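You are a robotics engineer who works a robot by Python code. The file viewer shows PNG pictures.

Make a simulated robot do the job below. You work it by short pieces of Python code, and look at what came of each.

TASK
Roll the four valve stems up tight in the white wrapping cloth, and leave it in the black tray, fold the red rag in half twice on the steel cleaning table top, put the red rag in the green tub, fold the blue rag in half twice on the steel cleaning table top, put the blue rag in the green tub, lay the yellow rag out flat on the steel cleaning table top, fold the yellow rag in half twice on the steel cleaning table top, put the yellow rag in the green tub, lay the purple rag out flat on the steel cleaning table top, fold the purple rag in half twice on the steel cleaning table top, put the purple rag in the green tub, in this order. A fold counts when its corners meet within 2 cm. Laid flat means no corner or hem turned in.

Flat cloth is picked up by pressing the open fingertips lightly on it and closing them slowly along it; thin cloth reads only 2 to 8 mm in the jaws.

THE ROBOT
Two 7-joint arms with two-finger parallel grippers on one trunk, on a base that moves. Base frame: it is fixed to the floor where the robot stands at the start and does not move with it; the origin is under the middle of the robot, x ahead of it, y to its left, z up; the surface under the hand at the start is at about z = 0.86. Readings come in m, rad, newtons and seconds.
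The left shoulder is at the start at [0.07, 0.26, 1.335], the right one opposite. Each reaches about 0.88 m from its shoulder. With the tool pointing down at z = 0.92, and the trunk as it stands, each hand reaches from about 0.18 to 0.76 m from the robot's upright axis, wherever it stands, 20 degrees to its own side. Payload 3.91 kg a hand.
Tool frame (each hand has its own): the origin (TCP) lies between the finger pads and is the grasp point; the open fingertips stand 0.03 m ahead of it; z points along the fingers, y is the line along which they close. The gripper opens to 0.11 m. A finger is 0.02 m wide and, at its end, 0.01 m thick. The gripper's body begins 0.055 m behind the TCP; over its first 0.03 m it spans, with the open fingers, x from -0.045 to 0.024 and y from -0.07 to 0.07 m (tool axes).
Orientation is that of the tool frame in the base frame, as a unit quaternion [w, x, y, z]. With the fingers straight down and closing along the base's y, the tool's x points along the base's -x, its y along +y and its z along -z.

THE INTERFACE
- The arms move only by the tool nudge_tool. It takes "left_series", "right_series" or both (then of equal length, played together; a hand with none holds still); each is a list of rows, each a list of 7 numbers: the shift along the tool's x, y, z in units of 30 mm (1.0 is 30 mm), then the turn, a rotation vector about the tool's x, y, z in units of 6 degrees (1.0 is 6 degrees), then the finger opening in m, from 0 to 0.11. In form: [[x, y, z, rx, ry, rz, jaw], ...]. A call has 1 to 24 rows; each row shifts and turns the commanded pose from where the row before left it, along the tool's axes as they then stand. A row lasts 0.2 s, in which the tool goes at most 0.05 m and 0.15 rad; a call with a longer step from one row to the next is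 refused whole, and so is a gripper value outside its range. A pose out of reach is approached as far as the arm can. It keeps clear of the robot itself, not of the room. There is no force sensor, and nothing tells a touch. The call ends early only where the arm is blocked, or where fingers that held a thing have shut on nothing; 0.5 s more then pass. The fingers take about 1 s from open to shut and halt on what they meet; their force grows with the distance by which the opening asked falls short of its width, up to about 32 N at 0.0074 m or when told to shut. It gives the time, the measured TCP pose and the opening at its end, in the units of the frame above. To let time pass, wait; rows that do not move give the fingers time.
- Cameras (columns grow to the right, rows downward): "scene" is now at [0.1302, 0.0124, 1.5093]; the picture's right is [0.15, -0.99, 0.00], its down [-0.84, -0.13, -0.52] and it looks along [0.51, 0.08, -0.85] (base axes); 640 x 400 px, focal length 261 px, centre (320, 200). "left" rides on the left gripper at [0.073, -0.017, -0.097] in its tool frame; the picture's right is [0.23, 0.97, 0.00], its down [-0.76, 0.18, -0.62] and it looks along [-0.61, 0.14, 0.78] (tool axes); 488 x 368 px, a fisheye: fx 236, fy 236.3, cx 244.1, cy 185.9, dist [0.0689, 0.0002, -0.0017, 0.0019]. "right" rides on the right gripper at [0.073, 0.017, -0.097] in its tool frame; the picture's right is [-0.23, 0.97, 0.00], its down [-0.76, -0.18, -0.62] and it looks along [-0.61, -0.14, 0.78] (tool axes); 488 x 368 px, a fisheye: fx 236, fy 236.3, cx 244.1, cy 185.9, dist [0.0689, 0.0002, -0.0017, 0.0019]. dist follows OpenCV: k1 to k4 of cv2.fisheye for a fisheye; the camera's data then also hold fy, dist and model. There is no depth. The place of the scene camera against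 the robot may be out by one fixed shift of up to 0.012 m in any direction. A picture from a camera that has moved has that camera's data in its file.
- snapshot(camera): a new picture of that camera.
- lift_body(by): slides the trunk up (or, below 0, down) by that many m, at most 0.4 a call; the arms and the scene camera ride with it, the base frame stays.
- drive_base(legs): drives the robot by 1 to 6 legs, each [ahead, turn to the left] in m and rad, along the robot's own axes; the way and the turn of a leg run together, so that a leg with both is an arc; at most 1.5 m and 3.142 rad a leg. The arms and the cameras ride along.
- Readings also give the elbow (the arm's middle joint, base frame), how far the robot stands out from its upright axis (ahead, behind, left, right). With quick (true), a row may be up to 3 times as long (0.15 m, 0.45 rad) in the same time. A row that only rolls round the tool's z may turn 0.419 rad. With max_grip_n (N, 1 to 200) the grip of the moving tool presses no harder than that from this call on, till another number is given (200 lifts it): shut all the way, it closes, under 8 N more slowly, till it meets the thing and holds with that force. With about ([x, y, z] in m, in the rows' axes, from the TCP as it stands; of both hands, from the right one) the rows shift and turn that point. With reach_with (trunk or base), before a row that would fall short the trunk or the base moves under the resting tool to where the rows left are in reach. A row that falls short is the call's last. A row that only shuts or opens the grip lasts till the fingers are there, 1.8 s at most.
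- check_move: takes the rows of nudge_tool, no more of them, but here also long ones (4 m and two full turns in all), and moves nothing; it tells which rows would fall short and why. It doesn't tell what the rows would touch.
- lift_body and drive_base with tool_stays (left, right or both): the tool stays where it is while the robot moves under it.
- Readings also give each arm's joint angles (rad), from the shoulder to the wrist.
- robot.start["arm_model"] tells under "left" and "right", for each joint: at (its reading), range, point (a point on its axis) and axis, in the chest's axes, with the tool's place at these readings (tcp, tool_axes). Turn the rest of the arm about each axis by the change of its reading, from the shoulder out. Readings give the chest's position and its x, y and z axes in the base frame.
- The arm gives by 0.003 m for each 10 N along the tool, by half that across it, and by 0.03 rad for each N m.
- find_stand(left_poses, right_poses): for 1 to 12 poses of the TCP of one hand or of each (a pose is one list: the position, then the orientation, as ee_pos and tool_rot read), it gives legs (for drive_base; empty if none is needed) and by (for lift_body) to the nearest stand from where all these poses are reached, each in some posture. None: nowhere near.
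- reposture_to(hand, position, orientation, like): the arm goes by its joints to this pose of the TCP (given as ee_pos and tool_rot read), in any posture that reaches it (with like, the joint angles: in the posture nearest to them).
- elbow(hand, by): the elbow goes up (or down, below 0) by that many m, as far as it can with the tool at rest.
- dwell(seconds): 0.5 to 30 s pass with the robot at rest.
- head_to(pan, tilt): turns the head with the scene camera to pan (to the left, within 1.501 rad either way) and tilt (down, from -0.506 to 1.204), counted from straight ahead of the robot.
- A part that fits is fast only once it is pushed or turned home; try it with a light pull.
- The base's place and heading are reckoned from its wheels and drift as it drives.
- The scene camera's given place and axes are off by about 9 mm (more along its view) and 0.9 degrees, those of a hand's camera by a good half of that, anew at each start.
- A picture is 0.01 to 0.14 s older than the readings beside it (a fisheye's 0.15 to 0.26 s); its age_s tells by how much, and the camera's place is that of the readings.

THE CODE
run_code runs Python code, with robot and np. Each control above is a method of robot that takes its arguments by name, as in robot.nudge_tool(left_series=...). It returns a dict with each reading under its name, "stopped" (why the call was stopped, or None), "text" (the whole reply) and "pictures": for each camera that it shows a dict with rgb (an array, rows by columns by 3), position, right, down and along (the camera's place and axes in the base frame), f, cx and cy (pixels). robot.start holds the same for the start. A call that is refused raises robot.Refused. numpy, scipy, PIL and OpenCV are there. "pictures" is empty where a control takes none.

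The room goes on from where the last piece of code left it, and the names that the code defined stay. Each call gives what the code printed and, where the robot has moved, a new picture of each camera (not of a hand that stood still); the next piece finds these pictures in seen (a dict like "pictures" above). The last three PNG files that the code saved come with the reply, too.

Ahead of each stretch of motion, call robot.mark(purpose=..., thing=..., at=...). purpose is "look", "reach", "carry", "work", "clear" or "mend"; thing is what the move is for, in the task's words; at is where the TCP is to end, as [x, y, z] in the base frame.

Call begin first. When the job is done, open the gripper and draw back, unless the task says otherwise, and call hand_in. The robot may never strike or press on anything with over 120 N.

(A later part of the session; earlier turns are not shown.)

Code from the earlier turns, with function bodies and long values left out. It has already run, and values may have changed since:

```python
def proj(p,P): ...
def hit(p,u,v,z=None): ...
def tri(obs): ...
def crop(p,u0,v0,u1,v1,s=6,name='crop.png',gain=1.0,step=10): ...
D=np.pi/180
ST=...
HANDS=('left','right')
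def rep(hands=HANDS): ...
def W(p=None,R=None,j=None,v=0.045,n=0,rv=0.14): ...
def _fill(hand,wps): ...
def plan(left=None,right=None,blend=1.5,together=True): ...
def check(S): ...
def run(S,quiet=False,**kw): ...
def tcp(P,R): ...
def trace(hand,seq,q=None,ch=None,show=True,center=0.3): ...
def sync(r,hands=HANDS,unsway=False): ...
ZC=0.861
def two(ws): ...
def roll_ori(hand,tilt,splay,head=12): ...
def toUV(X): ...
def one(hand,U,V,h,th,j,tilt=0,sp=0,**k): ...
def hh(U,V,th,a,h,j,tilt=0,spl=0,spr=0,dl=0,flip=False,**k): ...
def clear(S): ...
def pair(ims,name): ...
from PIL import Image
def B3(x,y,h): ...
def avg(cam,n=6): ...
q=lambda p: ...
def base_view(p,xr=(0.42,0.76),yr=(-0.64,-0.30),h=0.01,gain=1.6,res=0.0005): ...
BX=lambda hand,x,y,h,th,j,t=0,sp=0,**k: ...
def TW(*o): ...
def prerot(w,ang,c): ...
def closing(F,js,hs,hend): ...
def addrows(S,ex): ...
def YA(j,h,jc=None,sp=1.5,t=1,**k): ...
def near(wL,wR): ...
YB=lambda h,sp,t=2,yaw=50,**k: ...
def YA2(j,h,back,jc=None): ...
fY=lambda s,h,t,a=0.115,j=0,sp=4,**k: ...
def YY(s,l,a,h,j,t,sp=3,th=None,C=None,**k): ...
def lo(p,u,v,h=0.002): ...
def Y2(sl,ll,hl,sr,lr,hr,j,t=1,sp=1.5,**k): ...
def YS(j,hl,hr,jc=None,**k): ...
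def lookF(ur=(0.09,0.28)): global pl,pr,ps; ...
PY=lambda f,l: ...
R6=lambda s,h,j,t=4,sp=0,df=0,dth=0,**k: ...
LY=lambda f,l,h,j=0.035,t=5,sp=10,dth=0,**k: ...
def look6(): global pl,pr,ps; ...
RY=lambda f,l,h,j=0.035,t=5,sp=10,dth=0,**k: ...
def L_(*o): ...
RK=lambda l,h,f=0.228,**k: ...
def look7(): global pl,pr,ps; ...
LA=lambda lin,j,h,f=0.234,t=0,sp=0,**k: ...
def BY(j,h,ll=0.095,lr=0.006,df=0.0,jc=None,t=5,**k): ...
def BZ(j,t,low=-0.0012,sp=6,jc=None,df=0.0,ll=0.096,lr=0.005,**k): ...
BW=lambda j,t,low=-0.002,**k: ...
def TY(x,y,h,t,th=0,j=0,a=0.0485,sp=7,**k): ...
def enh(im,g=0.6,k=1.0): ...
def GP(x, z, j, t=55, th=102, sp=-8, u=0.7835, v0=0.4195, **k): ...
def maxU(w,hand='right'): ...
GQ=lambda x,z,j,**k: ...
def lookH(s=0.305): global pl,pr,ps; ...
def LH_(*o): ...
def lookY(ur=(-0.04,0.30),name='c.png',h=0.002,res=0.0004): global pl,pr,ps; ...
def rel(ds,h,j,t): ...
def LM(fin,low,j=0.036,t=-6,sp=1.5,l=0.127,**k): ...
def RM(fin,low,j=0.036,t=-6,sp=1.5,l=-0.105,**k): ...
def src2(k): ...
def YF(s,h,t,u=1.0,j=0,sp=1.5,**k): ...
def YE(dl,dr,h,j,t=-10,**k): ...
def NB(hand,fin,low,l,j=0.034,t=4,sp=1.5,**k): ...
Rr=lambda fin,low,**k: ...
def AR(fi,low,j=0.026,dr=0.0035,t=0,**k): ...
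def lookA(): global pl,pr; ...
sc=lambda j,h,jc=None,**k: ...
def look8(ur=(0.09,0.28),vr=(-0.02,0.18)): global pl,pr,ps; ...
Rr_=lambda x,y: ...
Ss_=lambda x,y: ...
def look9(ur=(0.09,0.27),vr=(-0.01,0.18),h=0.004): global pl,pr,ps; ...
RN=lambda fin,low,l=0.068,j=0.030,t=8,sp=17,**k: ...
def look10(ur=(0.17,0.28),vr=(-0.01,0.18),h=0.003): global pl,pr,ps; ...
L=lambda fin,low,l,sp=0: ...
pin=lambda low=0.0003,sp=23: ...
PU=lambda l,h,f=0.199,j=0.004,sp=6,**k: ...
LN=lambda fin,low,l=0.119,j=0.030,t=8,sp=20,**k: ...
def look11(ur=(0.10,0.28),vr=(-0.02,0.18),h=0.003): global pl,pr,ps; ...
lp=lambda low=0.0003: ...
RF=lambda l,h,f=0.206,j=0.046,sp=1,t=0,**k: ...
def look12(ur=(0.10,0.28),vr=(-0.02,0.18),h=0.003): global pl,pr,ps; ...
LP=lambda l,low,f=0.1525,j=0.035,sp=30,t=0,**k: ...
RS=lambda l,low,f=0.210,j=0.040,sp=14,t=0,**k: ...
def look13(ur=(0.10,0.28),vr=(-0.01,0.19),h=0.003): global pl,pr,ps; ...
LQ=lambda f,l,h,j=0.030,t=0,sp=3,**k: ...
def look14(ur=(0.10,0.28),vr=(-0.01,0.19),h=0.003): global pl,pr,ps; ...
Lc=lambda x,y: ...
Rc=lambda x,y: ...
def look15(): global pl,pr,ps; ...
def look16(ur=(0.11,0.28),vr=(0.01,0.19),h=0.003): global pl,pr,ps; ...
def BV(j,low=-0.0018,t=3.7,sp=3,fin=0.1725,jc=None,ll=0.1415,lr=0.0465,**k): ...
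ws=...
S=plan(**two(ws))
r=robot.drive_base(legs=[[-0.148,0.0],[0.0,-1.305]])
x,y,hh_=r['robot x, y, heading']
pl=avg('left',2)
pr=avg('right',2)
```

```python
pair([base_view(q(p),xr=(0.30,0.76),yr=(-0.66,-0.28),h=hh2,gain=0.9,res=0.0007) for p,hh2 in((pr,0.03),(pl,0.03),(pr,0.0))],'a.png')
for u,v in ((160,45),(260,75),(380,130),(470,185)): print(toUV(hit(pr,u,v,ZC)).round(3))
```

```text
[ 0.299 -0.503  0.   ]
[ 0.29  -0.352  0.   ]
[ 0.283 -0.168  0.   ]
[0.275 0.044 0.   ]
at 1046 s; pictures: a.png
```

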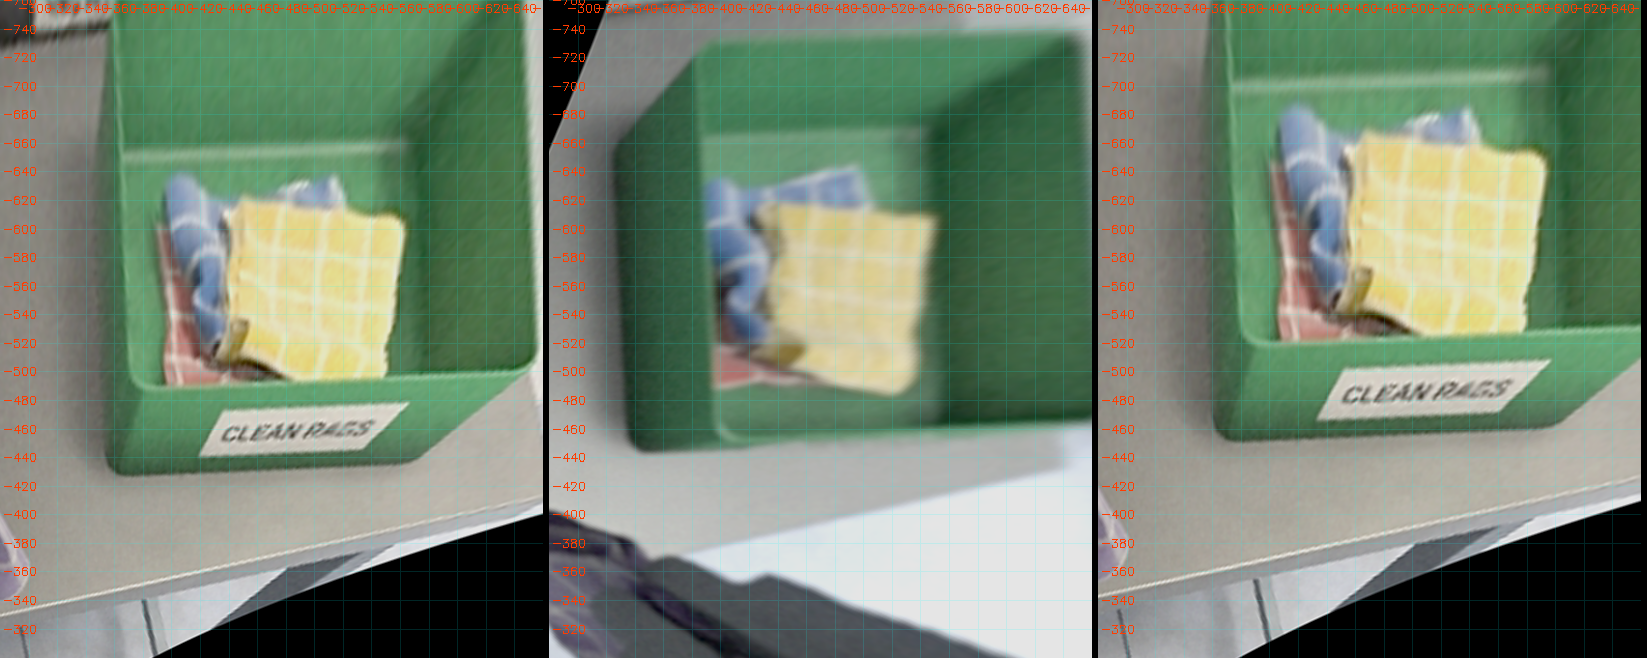

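```python
r=robot.drive_base(legs=[[0.278,0.0]]);print(r['stopped'],r['robot x, y, heading'],r['time']);sync(r,unsway=True);rep()
ps=avg('scene',4);pl=avg('left',3);pr=avg('right',3)
pair([base_view(q(p),xr=(0.44,0.74),yr=(-0.64,-0.32),h=0.03,gain=1.1,res=0.00056) for p in(pl,ps,pr)],'a.png')
pair([crop(q(pl),190,60,290,200,s=5,name=None,step=20),crop(q(pr),210,60,310,200,s=5,name=None,step=20),crop(q(ps),305,120,390,185,s=8,name=None,step=10)],'b.png')
for h in HANDS: print(h,ST['cmd'][h][0]+0.03*ST['cmd'][h][1][:,2]-[0,0,ZC])
```

```text
None [0.1271, -0.0404, -0.821] 1048.9
left p=[ 0.5686 -0.4061  1.0834] err_mm=[ 1.5 -1.6 -1.2] rot_err=0.002 gap=0.0048 q=[ 1.83  0.24 -1.97  1.76 -1.05 -0.12  1.48]
right p=[ 0.4899 -0.4736  1.0822] err_mm=[ 1.5 -1.6 -1.2] rot_err=0.002 gap=0.0065 q=[ 1.72  0.15 -1.8   1.66 -1.21 -0.18  1.5 ]
t=1048.9 stopped=None chest=[0.1286, -0.0409, 1.3352]
left [ 0.5705 -0.4137  0.1952]
right [ 0.4973 -0.4763  0.194 ]
at 1049 s; pictures: scene, right, left, a.png, b.png
```

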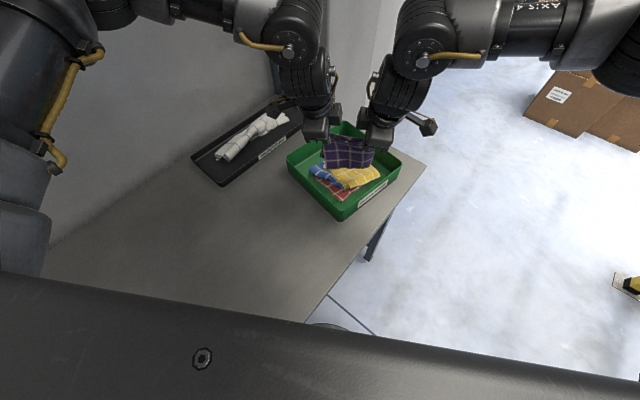

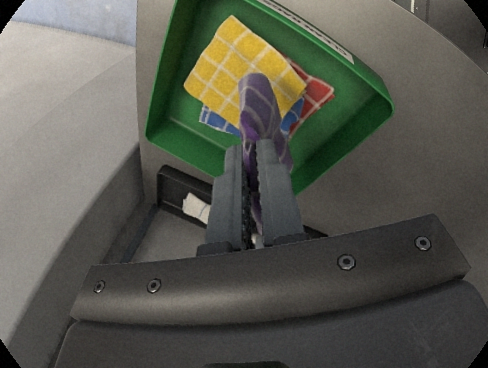

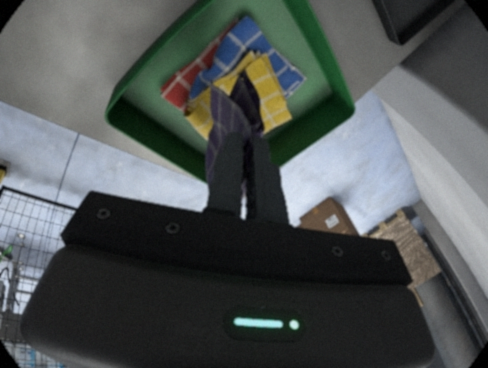

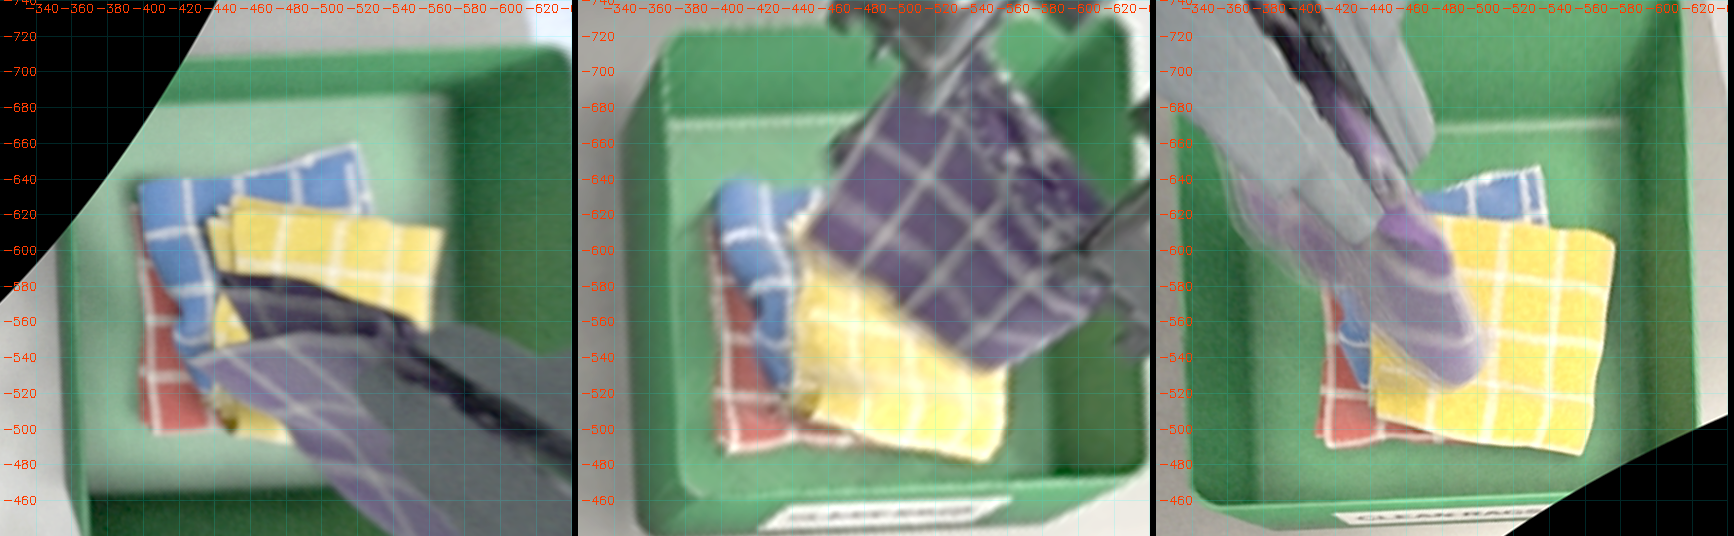

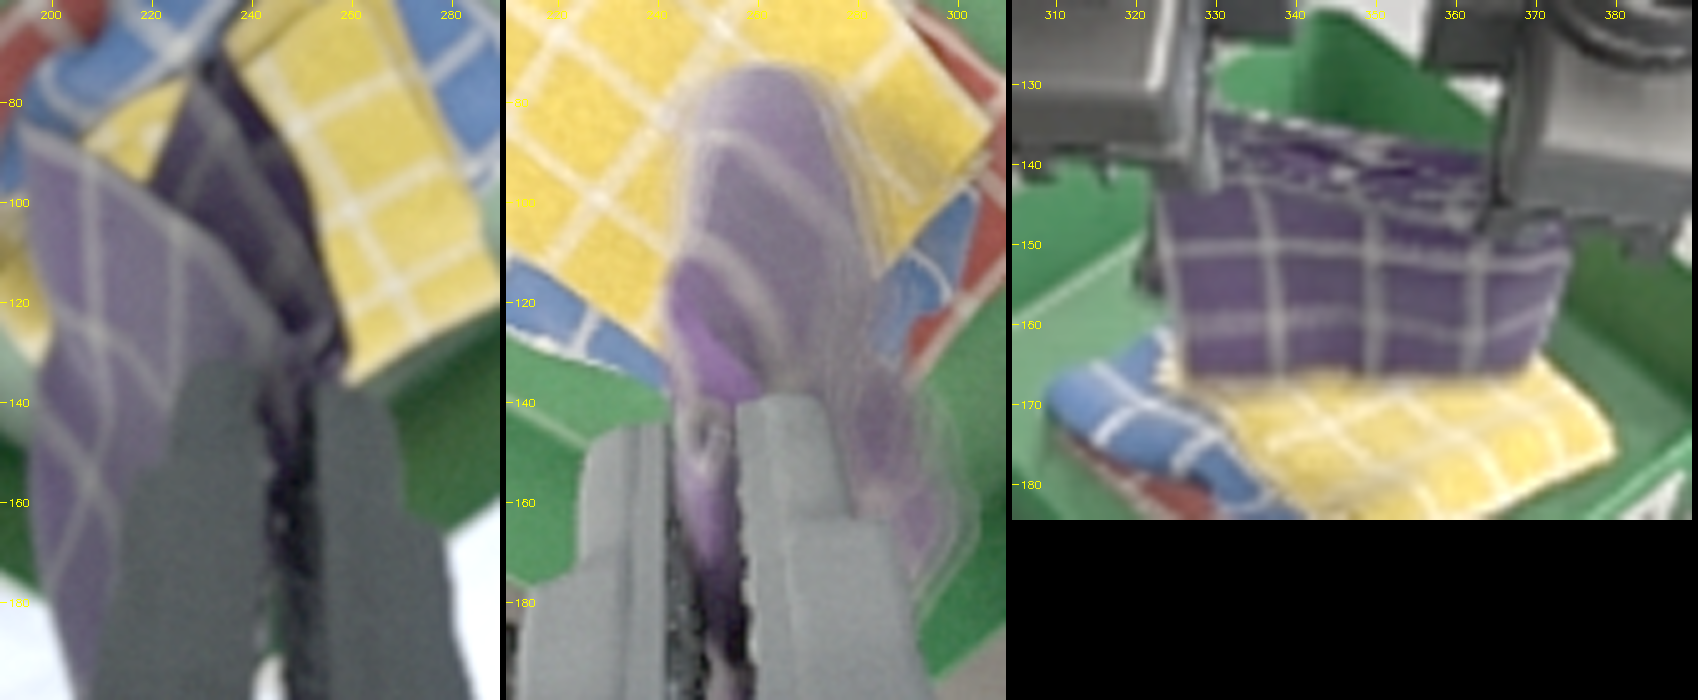

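```python
def TY(x,y,h,t,th=0,j=0,a=0.048,sp=7,**k):
    U_,V_=toUV(B3(x,y,0))[:2];return hh(U_,V_,th,a,h,j,tilt=t,spl=sp,spr=sp,**k)
yc=-0.508
ws=[TY(0.590,-0.485,0.185,22,th=-25,v=0.03,rv=0.12),TY(0.632,yc,0.165,25,th=-4,v=0.022,rv=0.12),TY(0.636,yc,0.142,26,th=-3,v=0.012)]
lay=[TY(0.61,yc,0.122,26,th=-3),TY(0.58,yc,0.108,24,th=-3),TY(0.55,yc,0.085,20,th=-3),TY(0.528,yc,0.052,14,th=-3)]
S=plan(**two(ws+lay));print(len(S['left']),clear(S).min(),check(S)[:200])
for h in S:
    t_=trace(h,S[h],show=False);print(h,t_[:,:7].min(0).round(2),t_[:,:7].max(0).round(2),t_[:,7:].max(0).round(3))
d_=[np.linalg.norm((l[0]+0.02*l[1][:,2])-(r[0]+0.02*r[1][:,2])) for l,r in zip(S['left'],S['right'])];print(np.round(d_,4))
assert 'every' in check(S) and clear(S).min()>0.012
run(plan(**two(ws)))
def lookT(n=3):
    global ps,pl,pr
    pl=avg('left',n);pr=avg('right',n);ps=avg('scene',n+1)
    pair([crop(q(pl),170,40,320,200,s=4.4,name=None,step=20),crop(q(pr),180,40,330,200,s=4.4,name=None,step=20)],'b.png')
    crop(q(ps),290,115,390,195,s=11,name='a.png',step=10)
lookT()
```

```text
14 0.025 every row is in reach
left [ 1.45 -0.1  -2.04  1.21 -1.29 -0.27  1.52] [ 1.81  0.24 -1.9   1.75 -1.07 -0.13  2.15] [0.09 0.  ]
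right [ 1.41 -0.05 -1.92  0.71 -1.09 -0.12  0.07] [ 1.79  0.14 -1.74  1.66 -0.89  0.31  1.48] [0.214 0.   ]
[0.098  0.0966 0.0964 0.0974 0.0974 0.0967 0.0972 0.0982 0.0984 0.0984 0.0984 0.0984 0.0984 0.0984]
left p=[ 0.6257 -0.4561  1.0299] err_mm=[ 0.  -0.4  0.1] rot_err=0.008 gap=0.0048 q=[ 1.68 -0.04 -2.05  1.25 -1.25 -0.2   2.05]
right p=[ 0.6205 -0.5591  1.0295] err_mm=[ 0.2 -0.2 -0.3] rot_err=0.002 gap=0.0065 q=[ 1.57 -0.07 -2.03  0.72 -0.76  0.39  0.22]
t=1052.8 stopped=None chest=[0.1272, -0.0391, 1.3345]
at 1053 s; pictures: scene, right, left, b.png, a.png
```

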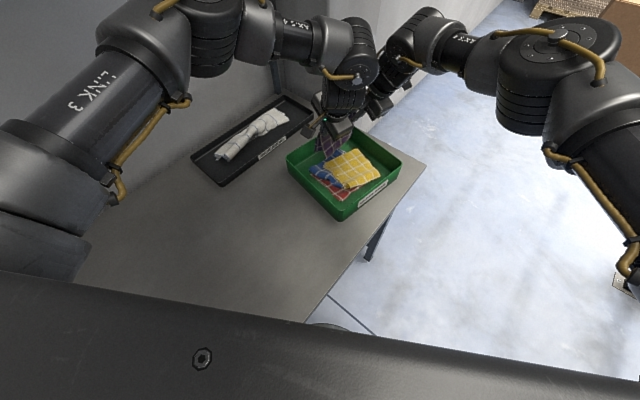

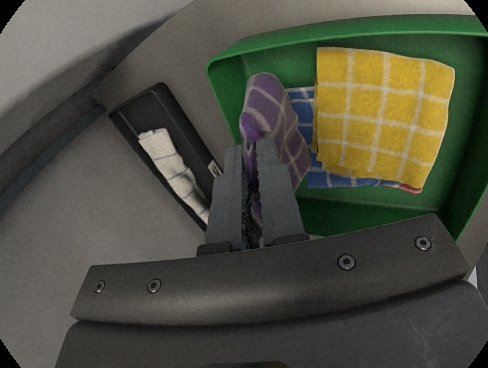

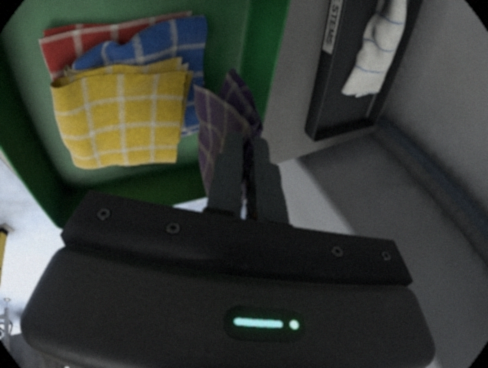

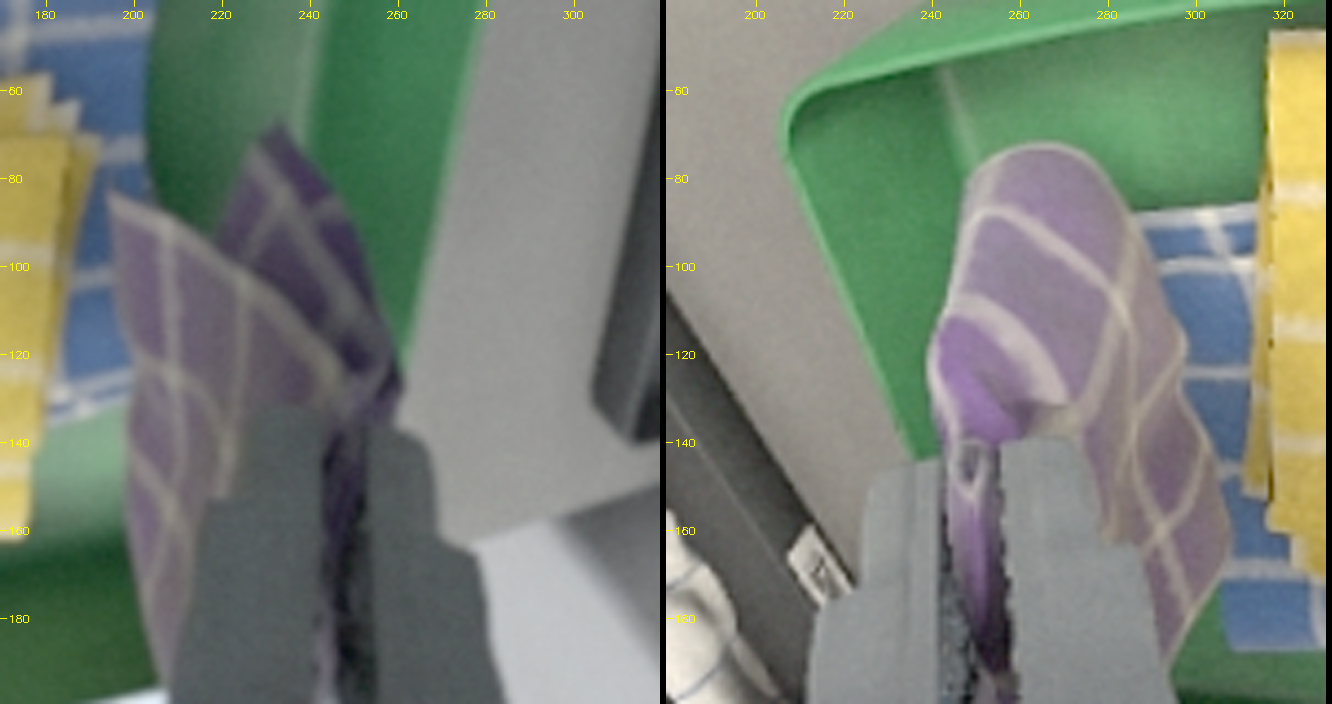

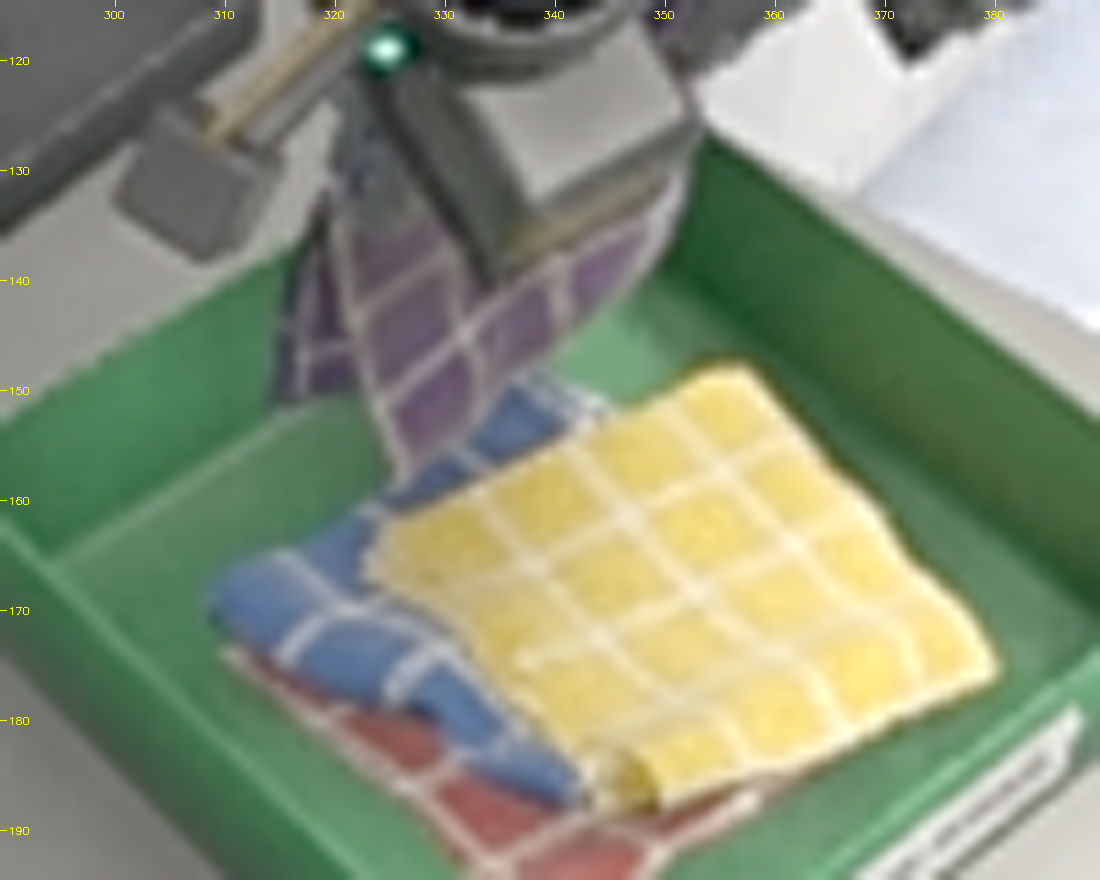

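```python
import inspect
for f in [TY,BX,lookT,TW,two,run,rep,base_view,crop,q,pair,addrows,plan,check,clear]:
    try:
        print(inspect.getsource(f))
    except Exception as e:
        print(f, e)
```

```text
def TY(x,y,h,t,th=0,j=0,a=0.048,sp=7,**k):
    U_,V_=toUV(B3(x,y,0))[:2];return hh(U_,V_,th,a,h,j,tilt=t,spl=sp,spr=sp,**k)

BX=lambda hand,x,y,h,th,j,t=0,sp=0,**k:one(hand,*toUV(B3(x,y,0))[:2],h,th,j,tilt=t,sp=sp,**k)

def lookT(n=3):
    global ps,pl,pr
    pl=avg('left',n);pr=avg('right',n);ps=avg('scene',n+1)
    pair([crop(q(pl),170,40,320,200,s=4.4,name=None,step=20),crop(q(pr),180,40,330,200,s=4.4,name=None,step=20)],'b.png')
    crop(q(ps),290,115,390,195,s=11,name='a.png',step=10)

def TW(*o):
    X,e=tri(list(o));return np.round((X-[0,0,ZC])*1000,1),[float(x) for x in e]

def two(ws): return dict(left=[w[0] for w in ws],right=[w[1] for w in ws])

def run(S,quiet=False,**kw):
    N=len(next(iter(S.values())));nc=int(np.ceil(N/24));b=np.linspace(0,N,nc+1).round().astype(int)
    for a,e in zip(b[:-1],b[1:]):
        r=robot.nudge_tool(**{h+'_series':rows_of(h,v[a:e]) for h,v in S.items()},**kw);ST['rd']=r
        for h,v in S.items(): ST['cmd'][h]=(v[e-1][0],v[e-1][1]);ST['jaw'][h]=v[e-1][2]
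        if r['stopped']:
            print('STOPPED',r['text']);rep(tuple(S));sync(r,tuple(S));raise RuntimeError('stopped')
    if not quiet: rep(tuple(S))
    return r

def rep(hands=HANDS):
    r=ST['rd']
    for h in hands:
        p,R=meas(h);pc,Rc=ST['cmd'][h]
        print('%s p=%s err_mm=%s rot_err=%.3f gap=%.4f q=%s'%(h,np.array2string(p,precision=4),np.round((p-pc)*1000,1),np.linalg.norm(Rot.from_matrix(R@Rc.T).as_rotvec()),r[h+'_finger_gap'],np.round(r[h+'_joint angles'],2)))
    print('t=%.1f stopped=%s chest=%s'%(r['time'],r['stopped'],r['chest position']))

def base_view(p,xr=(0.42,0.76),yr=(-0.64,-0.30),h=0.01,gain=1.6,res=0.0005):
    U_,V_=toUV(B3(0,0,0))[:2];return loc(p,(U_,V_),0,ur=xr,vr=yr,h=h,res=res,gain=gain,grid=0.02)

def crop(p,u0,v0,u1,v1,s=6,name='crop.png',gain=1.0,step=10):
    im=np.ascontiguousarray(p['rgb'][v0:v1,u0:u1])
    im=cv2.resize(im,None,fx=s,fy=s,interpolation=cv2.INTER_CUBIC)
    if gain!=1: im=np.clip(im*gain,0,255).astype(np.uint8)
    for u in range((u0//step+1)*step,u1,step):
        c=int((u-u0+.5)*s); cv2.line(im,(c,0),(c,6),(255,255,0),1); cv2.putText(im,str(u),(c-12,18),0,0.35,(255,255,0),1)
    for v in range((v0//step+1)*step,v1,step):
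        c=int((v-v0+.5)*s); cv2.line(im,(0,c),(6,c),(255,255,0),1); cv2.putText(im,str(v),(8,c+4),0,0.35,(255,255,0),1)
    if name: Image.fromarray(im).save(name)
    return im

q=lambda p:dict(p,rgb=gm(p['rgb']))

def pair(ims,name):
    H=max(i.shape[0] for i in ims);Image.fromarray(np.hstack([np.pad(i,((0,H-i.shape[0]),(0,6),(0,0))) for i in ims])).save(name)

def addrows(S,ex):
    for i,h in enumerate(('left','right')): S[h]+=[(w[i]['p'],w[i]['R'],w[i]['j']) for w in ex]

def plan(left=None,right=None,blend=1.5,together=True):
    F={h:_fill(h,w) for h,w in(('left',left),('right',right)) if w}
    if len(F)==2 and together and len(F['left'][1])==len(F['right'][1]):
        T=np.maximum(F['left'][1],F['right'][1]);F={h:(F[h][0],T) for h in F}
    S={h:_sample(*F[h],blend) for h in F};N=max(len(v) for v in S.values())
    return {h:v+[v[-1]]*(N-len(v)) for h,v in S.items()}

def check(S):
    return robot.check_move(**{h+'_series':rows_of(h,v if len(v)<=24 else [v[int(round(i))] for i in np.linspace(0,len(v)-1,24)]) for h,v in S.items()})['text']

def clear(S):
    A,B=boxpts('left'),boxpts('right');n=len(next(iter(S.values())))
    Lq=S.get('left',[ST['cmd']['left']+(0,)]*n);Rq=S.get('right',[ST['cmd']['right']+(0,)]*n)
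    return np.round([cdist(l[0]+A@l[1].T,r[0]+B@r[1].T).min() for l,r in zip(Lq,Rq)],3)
at 1053 s; pictures: none, as the robot has not moved
```

```python
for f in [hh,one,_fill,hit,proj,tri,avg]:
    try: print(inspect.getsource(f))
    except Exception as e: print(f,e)
lookT(4)
print(TW((pl,(194,83)),(ps,(326,158)),(pr,(307,163))))
print(TW((pl,(233,67)),(ps,(315,151))))
rep()
Image.fromarray(np.hstack([q(pl)['rgb'],q(pr)['rgb']])).resize((1952,736),Image.BICUBIC).save('c.png')
```

```text
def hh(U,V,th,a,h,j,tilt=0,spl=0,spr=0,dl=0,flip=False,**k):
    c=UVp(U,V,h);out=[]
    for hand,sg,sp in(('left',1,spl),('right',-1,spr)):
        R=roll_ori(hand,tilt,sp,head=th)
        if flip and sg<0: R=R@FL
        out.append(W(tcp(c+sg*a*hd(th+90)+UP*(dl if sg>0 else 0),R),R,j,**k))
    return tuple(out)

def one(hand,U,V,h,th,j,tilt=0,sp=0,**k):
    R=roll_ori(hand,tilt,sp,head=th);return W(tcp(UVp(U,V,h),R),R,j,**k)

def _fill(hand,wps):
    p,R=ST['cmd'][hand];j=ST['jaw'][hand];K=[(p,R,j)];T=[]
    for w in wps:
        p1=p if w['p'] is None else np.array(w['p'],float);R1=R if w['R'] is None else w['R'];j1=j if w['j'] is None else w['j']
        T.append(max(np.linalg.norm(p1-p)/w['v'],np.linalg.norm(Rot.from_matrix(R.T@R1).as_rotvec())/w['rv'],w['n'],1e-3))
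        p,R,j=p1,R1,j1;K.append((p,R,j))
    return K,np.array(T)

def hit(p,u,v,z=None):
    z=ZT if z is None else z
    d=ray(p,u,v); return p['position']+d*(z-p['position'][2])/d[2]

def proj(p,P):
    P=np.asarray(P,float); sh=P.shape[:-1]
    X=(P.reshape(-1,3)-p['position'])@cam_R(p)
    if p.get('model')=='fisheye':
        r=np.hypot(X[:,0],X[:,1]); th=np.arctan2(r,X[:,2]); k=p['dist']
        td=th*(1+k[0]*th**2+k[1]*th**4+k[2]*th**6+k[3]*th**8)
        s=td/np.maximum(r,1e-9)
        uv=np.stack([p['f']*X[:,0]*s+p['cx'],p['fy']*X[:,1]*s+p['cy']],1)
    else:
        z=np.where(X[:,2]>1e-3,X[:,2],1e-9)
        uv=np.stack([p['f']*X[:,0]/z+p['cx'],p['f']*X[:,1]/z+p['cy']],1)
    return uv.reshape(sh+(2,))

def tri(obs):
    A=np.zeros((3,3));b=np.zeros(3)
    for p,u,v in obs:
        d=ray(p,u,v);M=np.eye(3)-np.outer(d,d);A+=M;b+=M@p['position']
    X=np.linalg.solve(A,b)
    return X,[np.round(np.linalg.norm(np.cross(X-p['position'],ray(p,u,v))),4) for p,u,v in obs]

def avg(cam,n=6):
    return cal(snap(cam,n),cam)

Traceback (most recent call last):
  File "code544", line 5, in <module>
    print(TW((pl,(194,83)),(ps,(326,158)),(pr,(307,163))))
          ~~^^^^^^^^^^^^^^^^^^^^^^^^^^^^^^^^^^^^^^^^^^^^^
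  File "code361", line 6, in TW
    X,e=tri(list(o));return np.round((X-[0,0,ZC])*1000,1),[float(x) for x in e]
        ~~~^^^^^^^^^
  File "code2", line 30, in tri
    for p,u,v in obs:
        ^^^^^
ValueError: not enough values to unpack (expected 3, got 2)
at 1054 s; pictures: b.png, a.png
```

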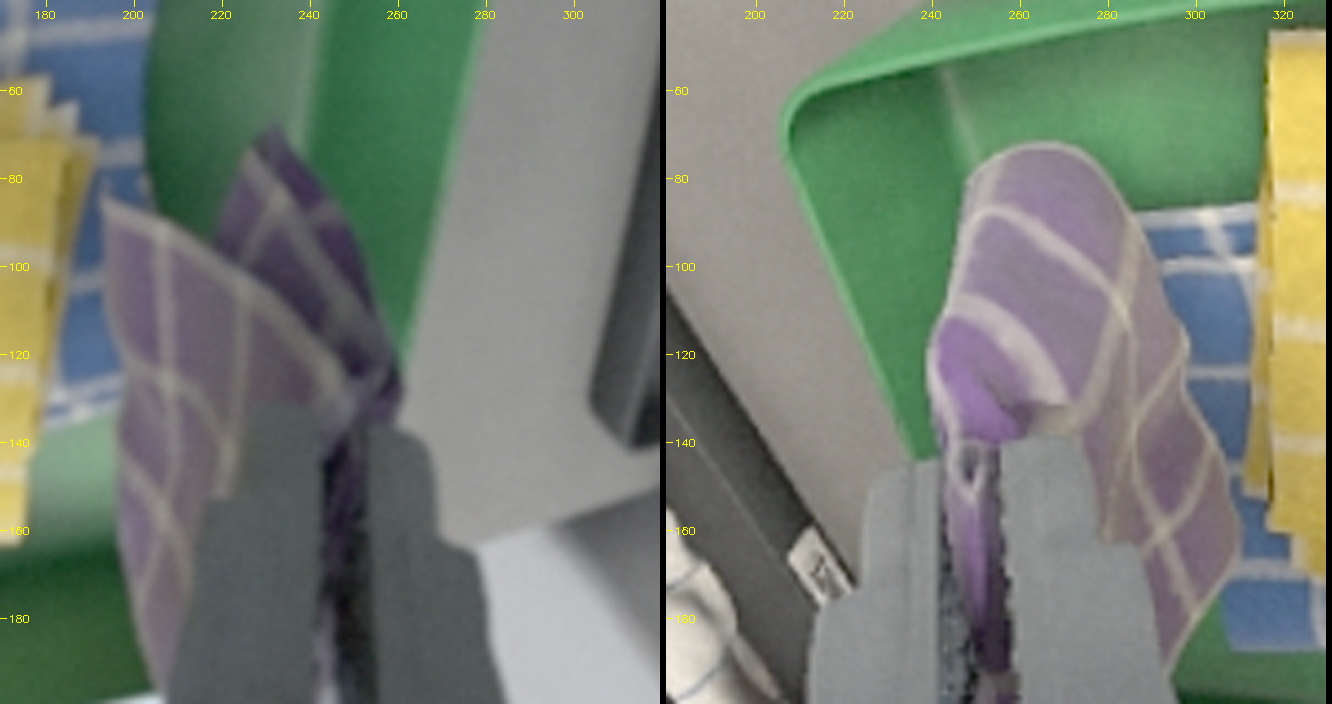

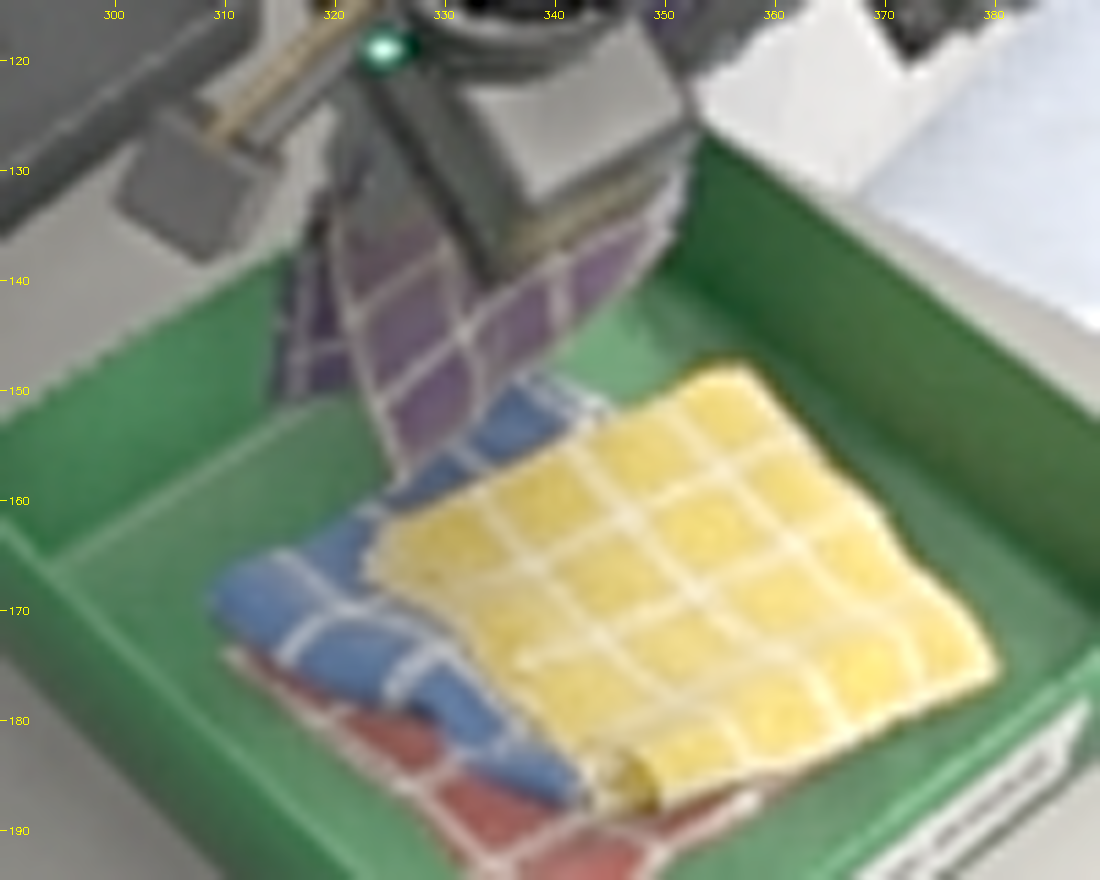

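```python
print(TW((pl,193,83),(ps,326,158),(pr,309,163)))
print(TW((pl,193,83),(ps,326,158)))
print(TW((pl,232,67),(ps,315,151)))
print(TW((pl,228,71),(ps,316.5,151)))
rep()
for w in TY(0.636,yc,0.142,26,th=-3): print(w['p'], np.round(w['R'],2))
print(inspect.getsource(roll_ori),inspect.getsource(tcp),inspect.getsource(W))
Image.fromarray(np.hstack([q(pl)['rgb'],q(pr)['rgb']])).resize((1952,736),Image.BICUBIC).save('c.png')
```

```text
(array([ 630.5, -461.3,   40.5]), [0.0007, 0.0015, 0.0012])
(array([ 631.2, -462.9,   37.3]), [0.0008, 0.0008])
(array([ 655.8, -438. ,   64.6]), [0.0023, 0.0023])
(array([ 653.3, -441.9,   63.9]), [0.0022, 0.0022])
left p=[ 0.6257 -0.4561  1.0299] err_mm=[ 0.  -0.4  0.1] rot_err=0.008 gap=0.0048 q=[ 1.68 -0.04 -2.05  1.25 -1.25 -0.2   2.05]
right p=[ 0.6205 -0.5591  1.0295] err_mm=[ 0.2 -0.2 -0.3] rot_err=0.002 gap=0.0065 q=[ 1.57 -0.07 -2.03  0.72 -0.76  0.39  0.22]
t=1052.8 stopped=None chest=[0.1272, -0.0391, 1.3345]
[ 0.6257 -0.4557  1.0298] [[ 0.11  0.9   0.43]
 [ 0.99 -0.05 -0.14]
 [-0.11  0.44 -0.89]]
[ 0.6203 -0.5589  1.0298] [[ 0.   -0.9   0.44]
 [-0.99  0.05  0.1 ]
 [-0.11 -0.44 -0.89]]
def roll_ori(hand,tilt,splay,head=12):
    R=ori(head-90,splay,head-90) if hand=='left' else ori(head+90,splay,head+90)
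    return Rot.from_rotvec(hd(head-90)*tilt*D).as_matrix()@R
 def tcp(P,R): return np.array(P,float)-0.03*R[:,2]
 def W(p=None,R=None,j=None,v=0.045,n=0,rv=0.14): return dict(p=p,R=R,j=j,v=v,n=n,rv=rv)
at 1054 s; pictures: c.png
```

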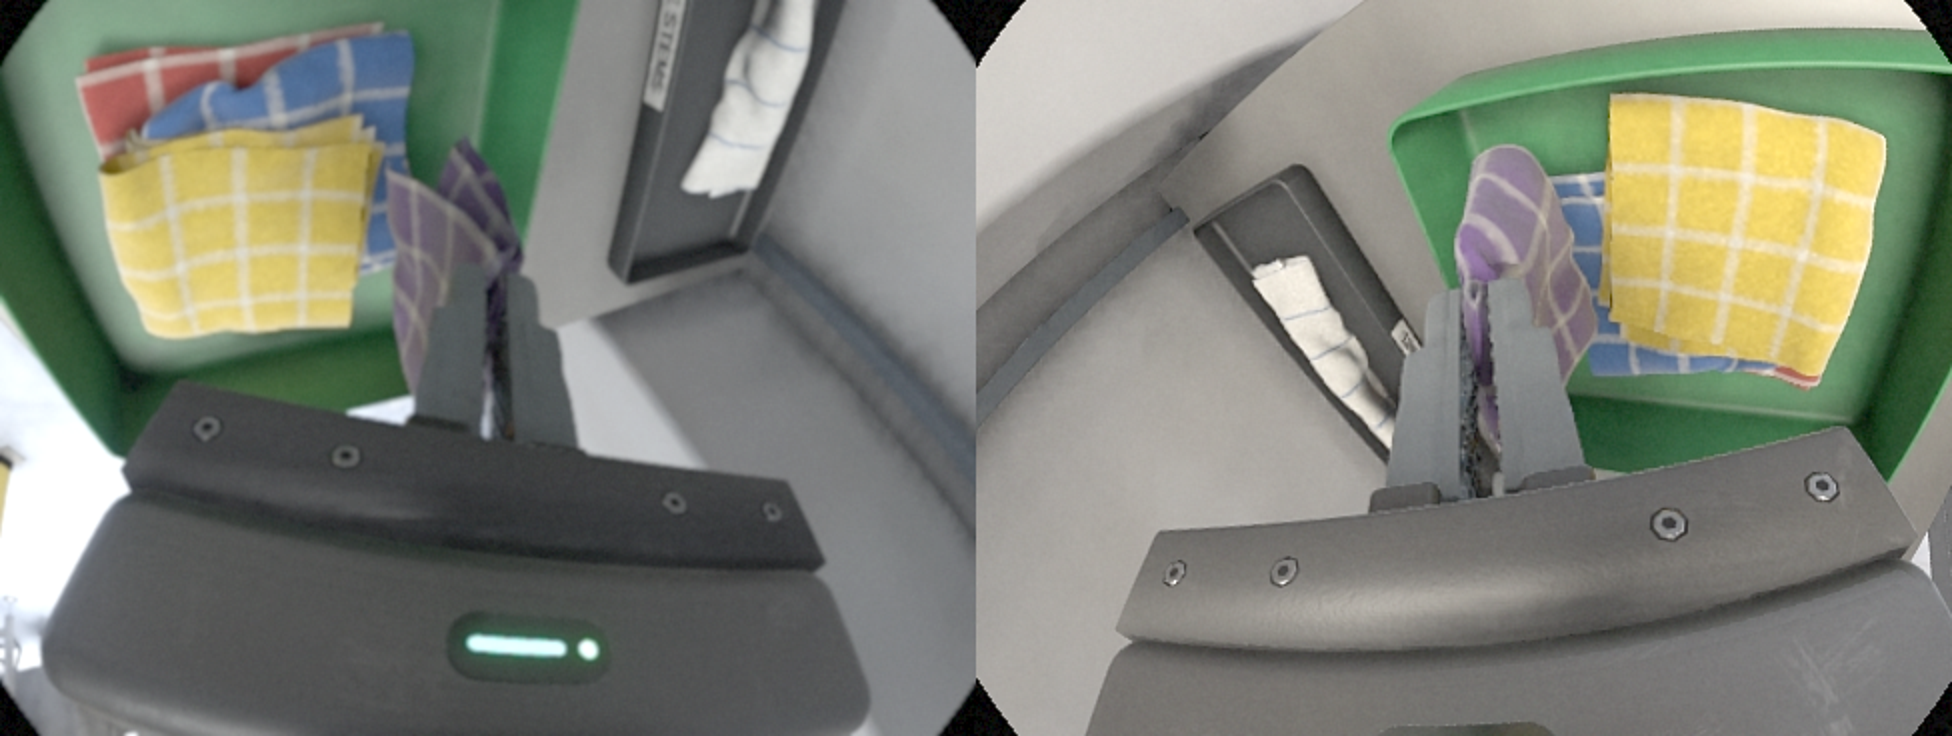

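```python
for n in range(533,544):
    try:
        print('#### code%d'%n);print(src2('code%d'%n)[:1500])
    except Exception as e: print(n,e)
print(TW((ps,351,134),(pr,272,73)),TW((ps,350,136),(pr,280,82)),TW((ps,352,131),(pr,250,77)))
```

```text
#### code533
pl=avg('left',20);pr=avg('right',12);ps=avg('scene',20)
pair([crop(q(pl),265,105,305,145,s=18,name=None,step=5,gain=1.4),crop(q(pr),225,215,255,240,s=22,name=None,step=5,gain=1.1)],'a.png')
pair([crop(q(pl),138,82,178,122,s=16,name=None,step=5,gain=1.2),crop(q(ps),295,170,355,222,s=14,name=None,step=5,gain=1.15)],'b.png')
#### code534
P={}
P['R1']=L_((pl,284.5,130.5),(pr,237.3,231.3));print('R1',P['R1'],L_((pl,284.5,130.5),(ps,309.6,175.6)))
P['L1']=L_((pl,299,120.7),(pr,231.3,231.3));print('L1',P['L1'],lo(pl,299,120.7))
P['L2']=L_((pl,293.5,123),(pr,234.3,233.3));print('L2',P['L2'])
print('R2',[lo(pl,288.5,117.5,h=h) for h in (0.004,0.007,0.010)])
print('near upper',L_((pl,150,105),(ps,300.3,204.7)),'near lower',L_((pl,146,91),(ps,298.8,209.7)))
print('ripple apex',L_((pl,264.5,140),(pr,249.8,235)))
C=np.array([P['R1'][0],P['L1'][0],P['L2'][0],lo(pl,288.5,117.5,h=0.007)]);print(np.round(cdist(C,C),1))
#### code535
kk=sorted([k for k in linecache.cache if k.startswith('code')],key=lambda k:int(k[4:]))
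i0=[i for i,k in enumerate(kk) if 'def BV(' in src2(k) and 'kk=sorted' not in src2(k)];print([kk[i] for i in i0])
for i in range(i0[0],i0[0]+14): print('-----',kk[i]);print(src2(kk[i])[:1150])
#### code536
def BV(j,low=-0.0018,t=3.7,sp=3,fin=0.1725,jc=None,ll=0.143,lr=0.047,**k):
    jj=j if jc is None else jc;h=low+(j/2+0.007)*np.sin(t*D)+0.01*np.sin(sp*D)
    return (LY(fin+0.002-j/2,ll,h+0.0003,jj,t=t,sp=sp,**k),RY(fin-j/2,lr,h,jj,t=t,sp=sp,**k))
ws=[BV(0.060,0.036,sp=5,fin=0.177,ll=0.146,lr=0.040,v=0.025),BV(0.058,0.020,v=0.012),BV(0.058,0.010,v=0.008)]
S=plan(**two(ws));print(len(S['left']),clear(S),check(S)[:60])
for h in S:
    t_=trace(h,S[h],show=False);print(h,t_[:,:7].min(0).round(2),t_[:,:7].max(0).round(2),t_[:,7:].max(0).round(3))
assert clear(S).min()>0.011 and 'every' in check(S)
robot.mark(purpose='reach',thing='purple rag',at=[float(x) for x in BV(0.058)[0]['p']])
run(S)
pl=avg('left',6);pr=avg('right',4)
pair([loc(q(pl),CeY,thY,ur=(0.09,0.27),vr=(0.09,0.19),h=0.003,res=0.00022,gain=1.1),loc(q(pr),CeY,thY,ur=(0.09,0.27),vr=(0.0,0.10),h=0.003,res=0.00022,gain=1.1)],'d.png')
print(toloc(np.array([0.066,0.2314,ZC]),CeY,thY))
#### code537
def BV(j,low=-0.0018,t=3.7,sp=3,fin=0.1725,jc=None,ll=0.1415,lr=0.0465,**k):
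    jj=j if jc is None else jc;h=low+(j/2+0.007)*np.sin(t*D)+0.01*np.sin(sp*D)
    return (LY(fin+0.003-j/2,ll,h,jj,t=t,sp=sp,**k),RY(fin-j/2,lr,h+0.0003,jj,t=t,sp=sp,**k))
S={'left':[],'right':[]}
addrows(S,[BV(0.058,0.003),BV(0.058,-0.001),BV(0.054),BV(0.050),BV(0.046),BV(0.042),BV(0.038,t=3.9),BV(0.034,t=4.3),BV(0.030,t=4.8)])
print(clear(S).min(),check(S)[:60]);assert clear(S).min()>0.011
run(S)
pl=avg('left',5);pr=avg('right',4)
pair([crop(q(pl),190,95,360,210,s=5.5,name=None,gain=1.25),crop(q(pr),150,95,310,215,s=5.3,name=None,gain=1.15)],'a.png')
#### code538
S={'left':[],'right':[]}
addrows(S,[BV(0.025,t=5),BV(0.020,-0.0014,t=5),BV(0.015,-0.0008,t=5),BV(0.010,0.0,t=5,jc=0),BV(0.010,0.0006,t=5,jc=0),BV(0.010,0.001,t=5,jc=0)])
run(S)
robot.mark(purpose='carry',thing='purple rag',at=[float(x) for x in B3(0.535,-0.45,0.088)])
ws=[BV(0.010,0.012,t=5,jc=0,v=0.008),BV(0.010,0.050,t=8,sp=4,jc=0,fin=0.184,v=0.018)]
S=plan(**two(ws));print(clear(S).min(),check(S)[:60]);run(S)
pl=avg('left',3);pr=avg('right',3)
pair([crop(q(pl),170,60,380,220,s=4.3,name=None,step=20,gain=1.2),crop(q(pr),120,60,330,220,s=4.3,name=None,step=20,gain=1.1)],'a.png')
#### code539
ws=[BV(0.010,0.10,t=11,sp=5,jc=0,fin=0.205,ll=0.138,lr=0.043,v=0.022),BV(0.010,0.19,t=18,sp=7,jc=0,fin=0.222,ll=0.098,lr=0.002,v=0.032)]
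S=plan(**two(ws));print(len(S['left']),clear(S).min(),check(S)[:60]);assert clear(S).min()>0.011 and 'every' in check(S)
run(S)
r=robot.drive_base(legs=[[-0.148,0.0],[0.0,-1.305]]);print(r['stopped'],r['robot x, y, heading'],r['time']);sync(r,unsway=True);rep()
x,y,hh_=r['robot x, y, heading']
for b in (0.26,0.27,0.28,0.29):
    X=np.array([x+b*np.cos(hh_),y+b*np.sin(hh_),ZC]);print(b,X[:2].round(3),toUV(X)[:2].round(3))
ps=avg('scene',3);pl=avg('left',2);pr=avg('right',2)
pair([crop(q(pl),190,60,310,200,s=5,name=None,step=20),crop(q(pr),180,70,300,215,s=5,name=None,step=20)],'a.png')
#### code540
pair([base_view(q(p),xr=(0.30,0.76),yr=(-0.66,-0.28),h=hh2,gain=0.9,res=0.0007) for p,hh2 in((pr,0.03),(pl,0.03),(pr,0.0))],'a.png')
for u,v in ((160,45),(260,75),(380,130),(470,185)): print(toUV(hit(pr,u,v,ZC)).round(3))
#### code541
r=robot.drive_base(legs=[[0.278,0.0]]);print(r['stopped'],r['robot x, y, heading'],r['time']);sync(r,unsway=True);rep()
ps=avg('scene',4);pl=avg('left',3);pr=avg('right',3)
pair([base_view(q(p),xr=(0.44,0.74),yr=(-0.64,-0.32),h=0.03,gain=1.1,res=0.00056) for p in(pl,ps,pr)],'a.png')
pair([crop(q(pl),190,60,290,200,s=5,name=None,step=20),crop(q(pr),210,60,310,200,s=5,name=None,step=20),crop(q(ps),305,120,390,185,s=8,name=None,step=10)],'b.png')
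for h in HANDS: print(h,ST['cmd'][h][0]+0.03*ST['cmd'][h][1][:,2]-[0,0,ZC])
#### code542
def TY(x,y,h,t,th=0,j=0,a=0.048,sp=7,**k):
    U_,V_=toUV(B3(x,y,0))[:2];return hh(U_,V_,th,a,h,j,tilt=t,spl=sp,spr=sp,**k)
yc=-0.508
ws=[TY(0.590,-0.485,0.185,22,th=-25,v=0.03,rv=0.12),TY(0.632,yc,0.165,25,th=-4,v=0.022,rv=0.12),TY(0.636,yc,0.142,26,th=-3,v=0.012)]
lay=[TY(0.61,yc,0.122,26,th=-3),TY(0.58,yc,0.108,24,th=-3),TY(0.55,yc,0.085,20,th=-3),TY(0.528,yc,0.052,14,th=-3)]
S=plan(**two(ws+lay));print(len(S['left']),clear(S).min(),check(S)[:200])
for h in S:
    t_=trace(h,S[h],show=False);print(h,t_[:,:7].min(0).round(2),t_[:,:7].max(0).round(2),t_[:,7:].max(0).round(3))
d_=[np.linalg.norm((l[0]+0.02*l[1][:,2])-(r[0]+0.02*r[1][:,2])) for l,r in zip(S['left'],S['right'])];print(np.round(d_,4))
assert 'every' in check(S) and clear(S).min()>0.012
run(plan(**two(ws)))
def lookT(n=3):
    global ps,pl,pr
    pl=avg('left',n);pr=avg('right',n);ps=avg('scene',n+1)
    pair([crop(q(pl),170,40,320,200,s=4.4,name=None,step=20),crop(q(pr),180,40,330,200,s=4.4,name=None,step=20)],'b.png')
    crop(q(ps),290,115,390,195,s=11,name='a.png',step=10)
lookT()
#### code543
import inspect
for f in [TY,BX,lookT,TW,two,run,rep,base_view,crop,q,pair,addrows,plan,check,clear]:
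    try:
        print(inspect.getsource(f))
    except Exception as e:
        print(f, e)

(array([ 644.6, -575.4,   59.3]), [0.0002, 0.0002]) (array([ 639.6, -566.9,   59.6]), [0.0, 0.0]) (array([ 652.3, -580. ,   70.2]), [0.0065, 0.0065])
at 1054 s; pictures: none, as the robot has not moved
```

```python
pl=avg('left',8);pr=avg('right',6);ps=avg('scene',10)
pair([base_view(q(p),xr=(0.47,0.69),yr=(-0.61,-0.38),h=0.03,gain=1.0,res=0.0004) for p in(pl,ps,pr)],'a.png')
pair([crop(q(pl),130,45,250,150,s=7,name=None,step=10),crop(q(pr),295,40,400,190,s=5,name=None,step=10)],'b.png')
```

```text
at 1054 s; pictures: a.png, b.png
```

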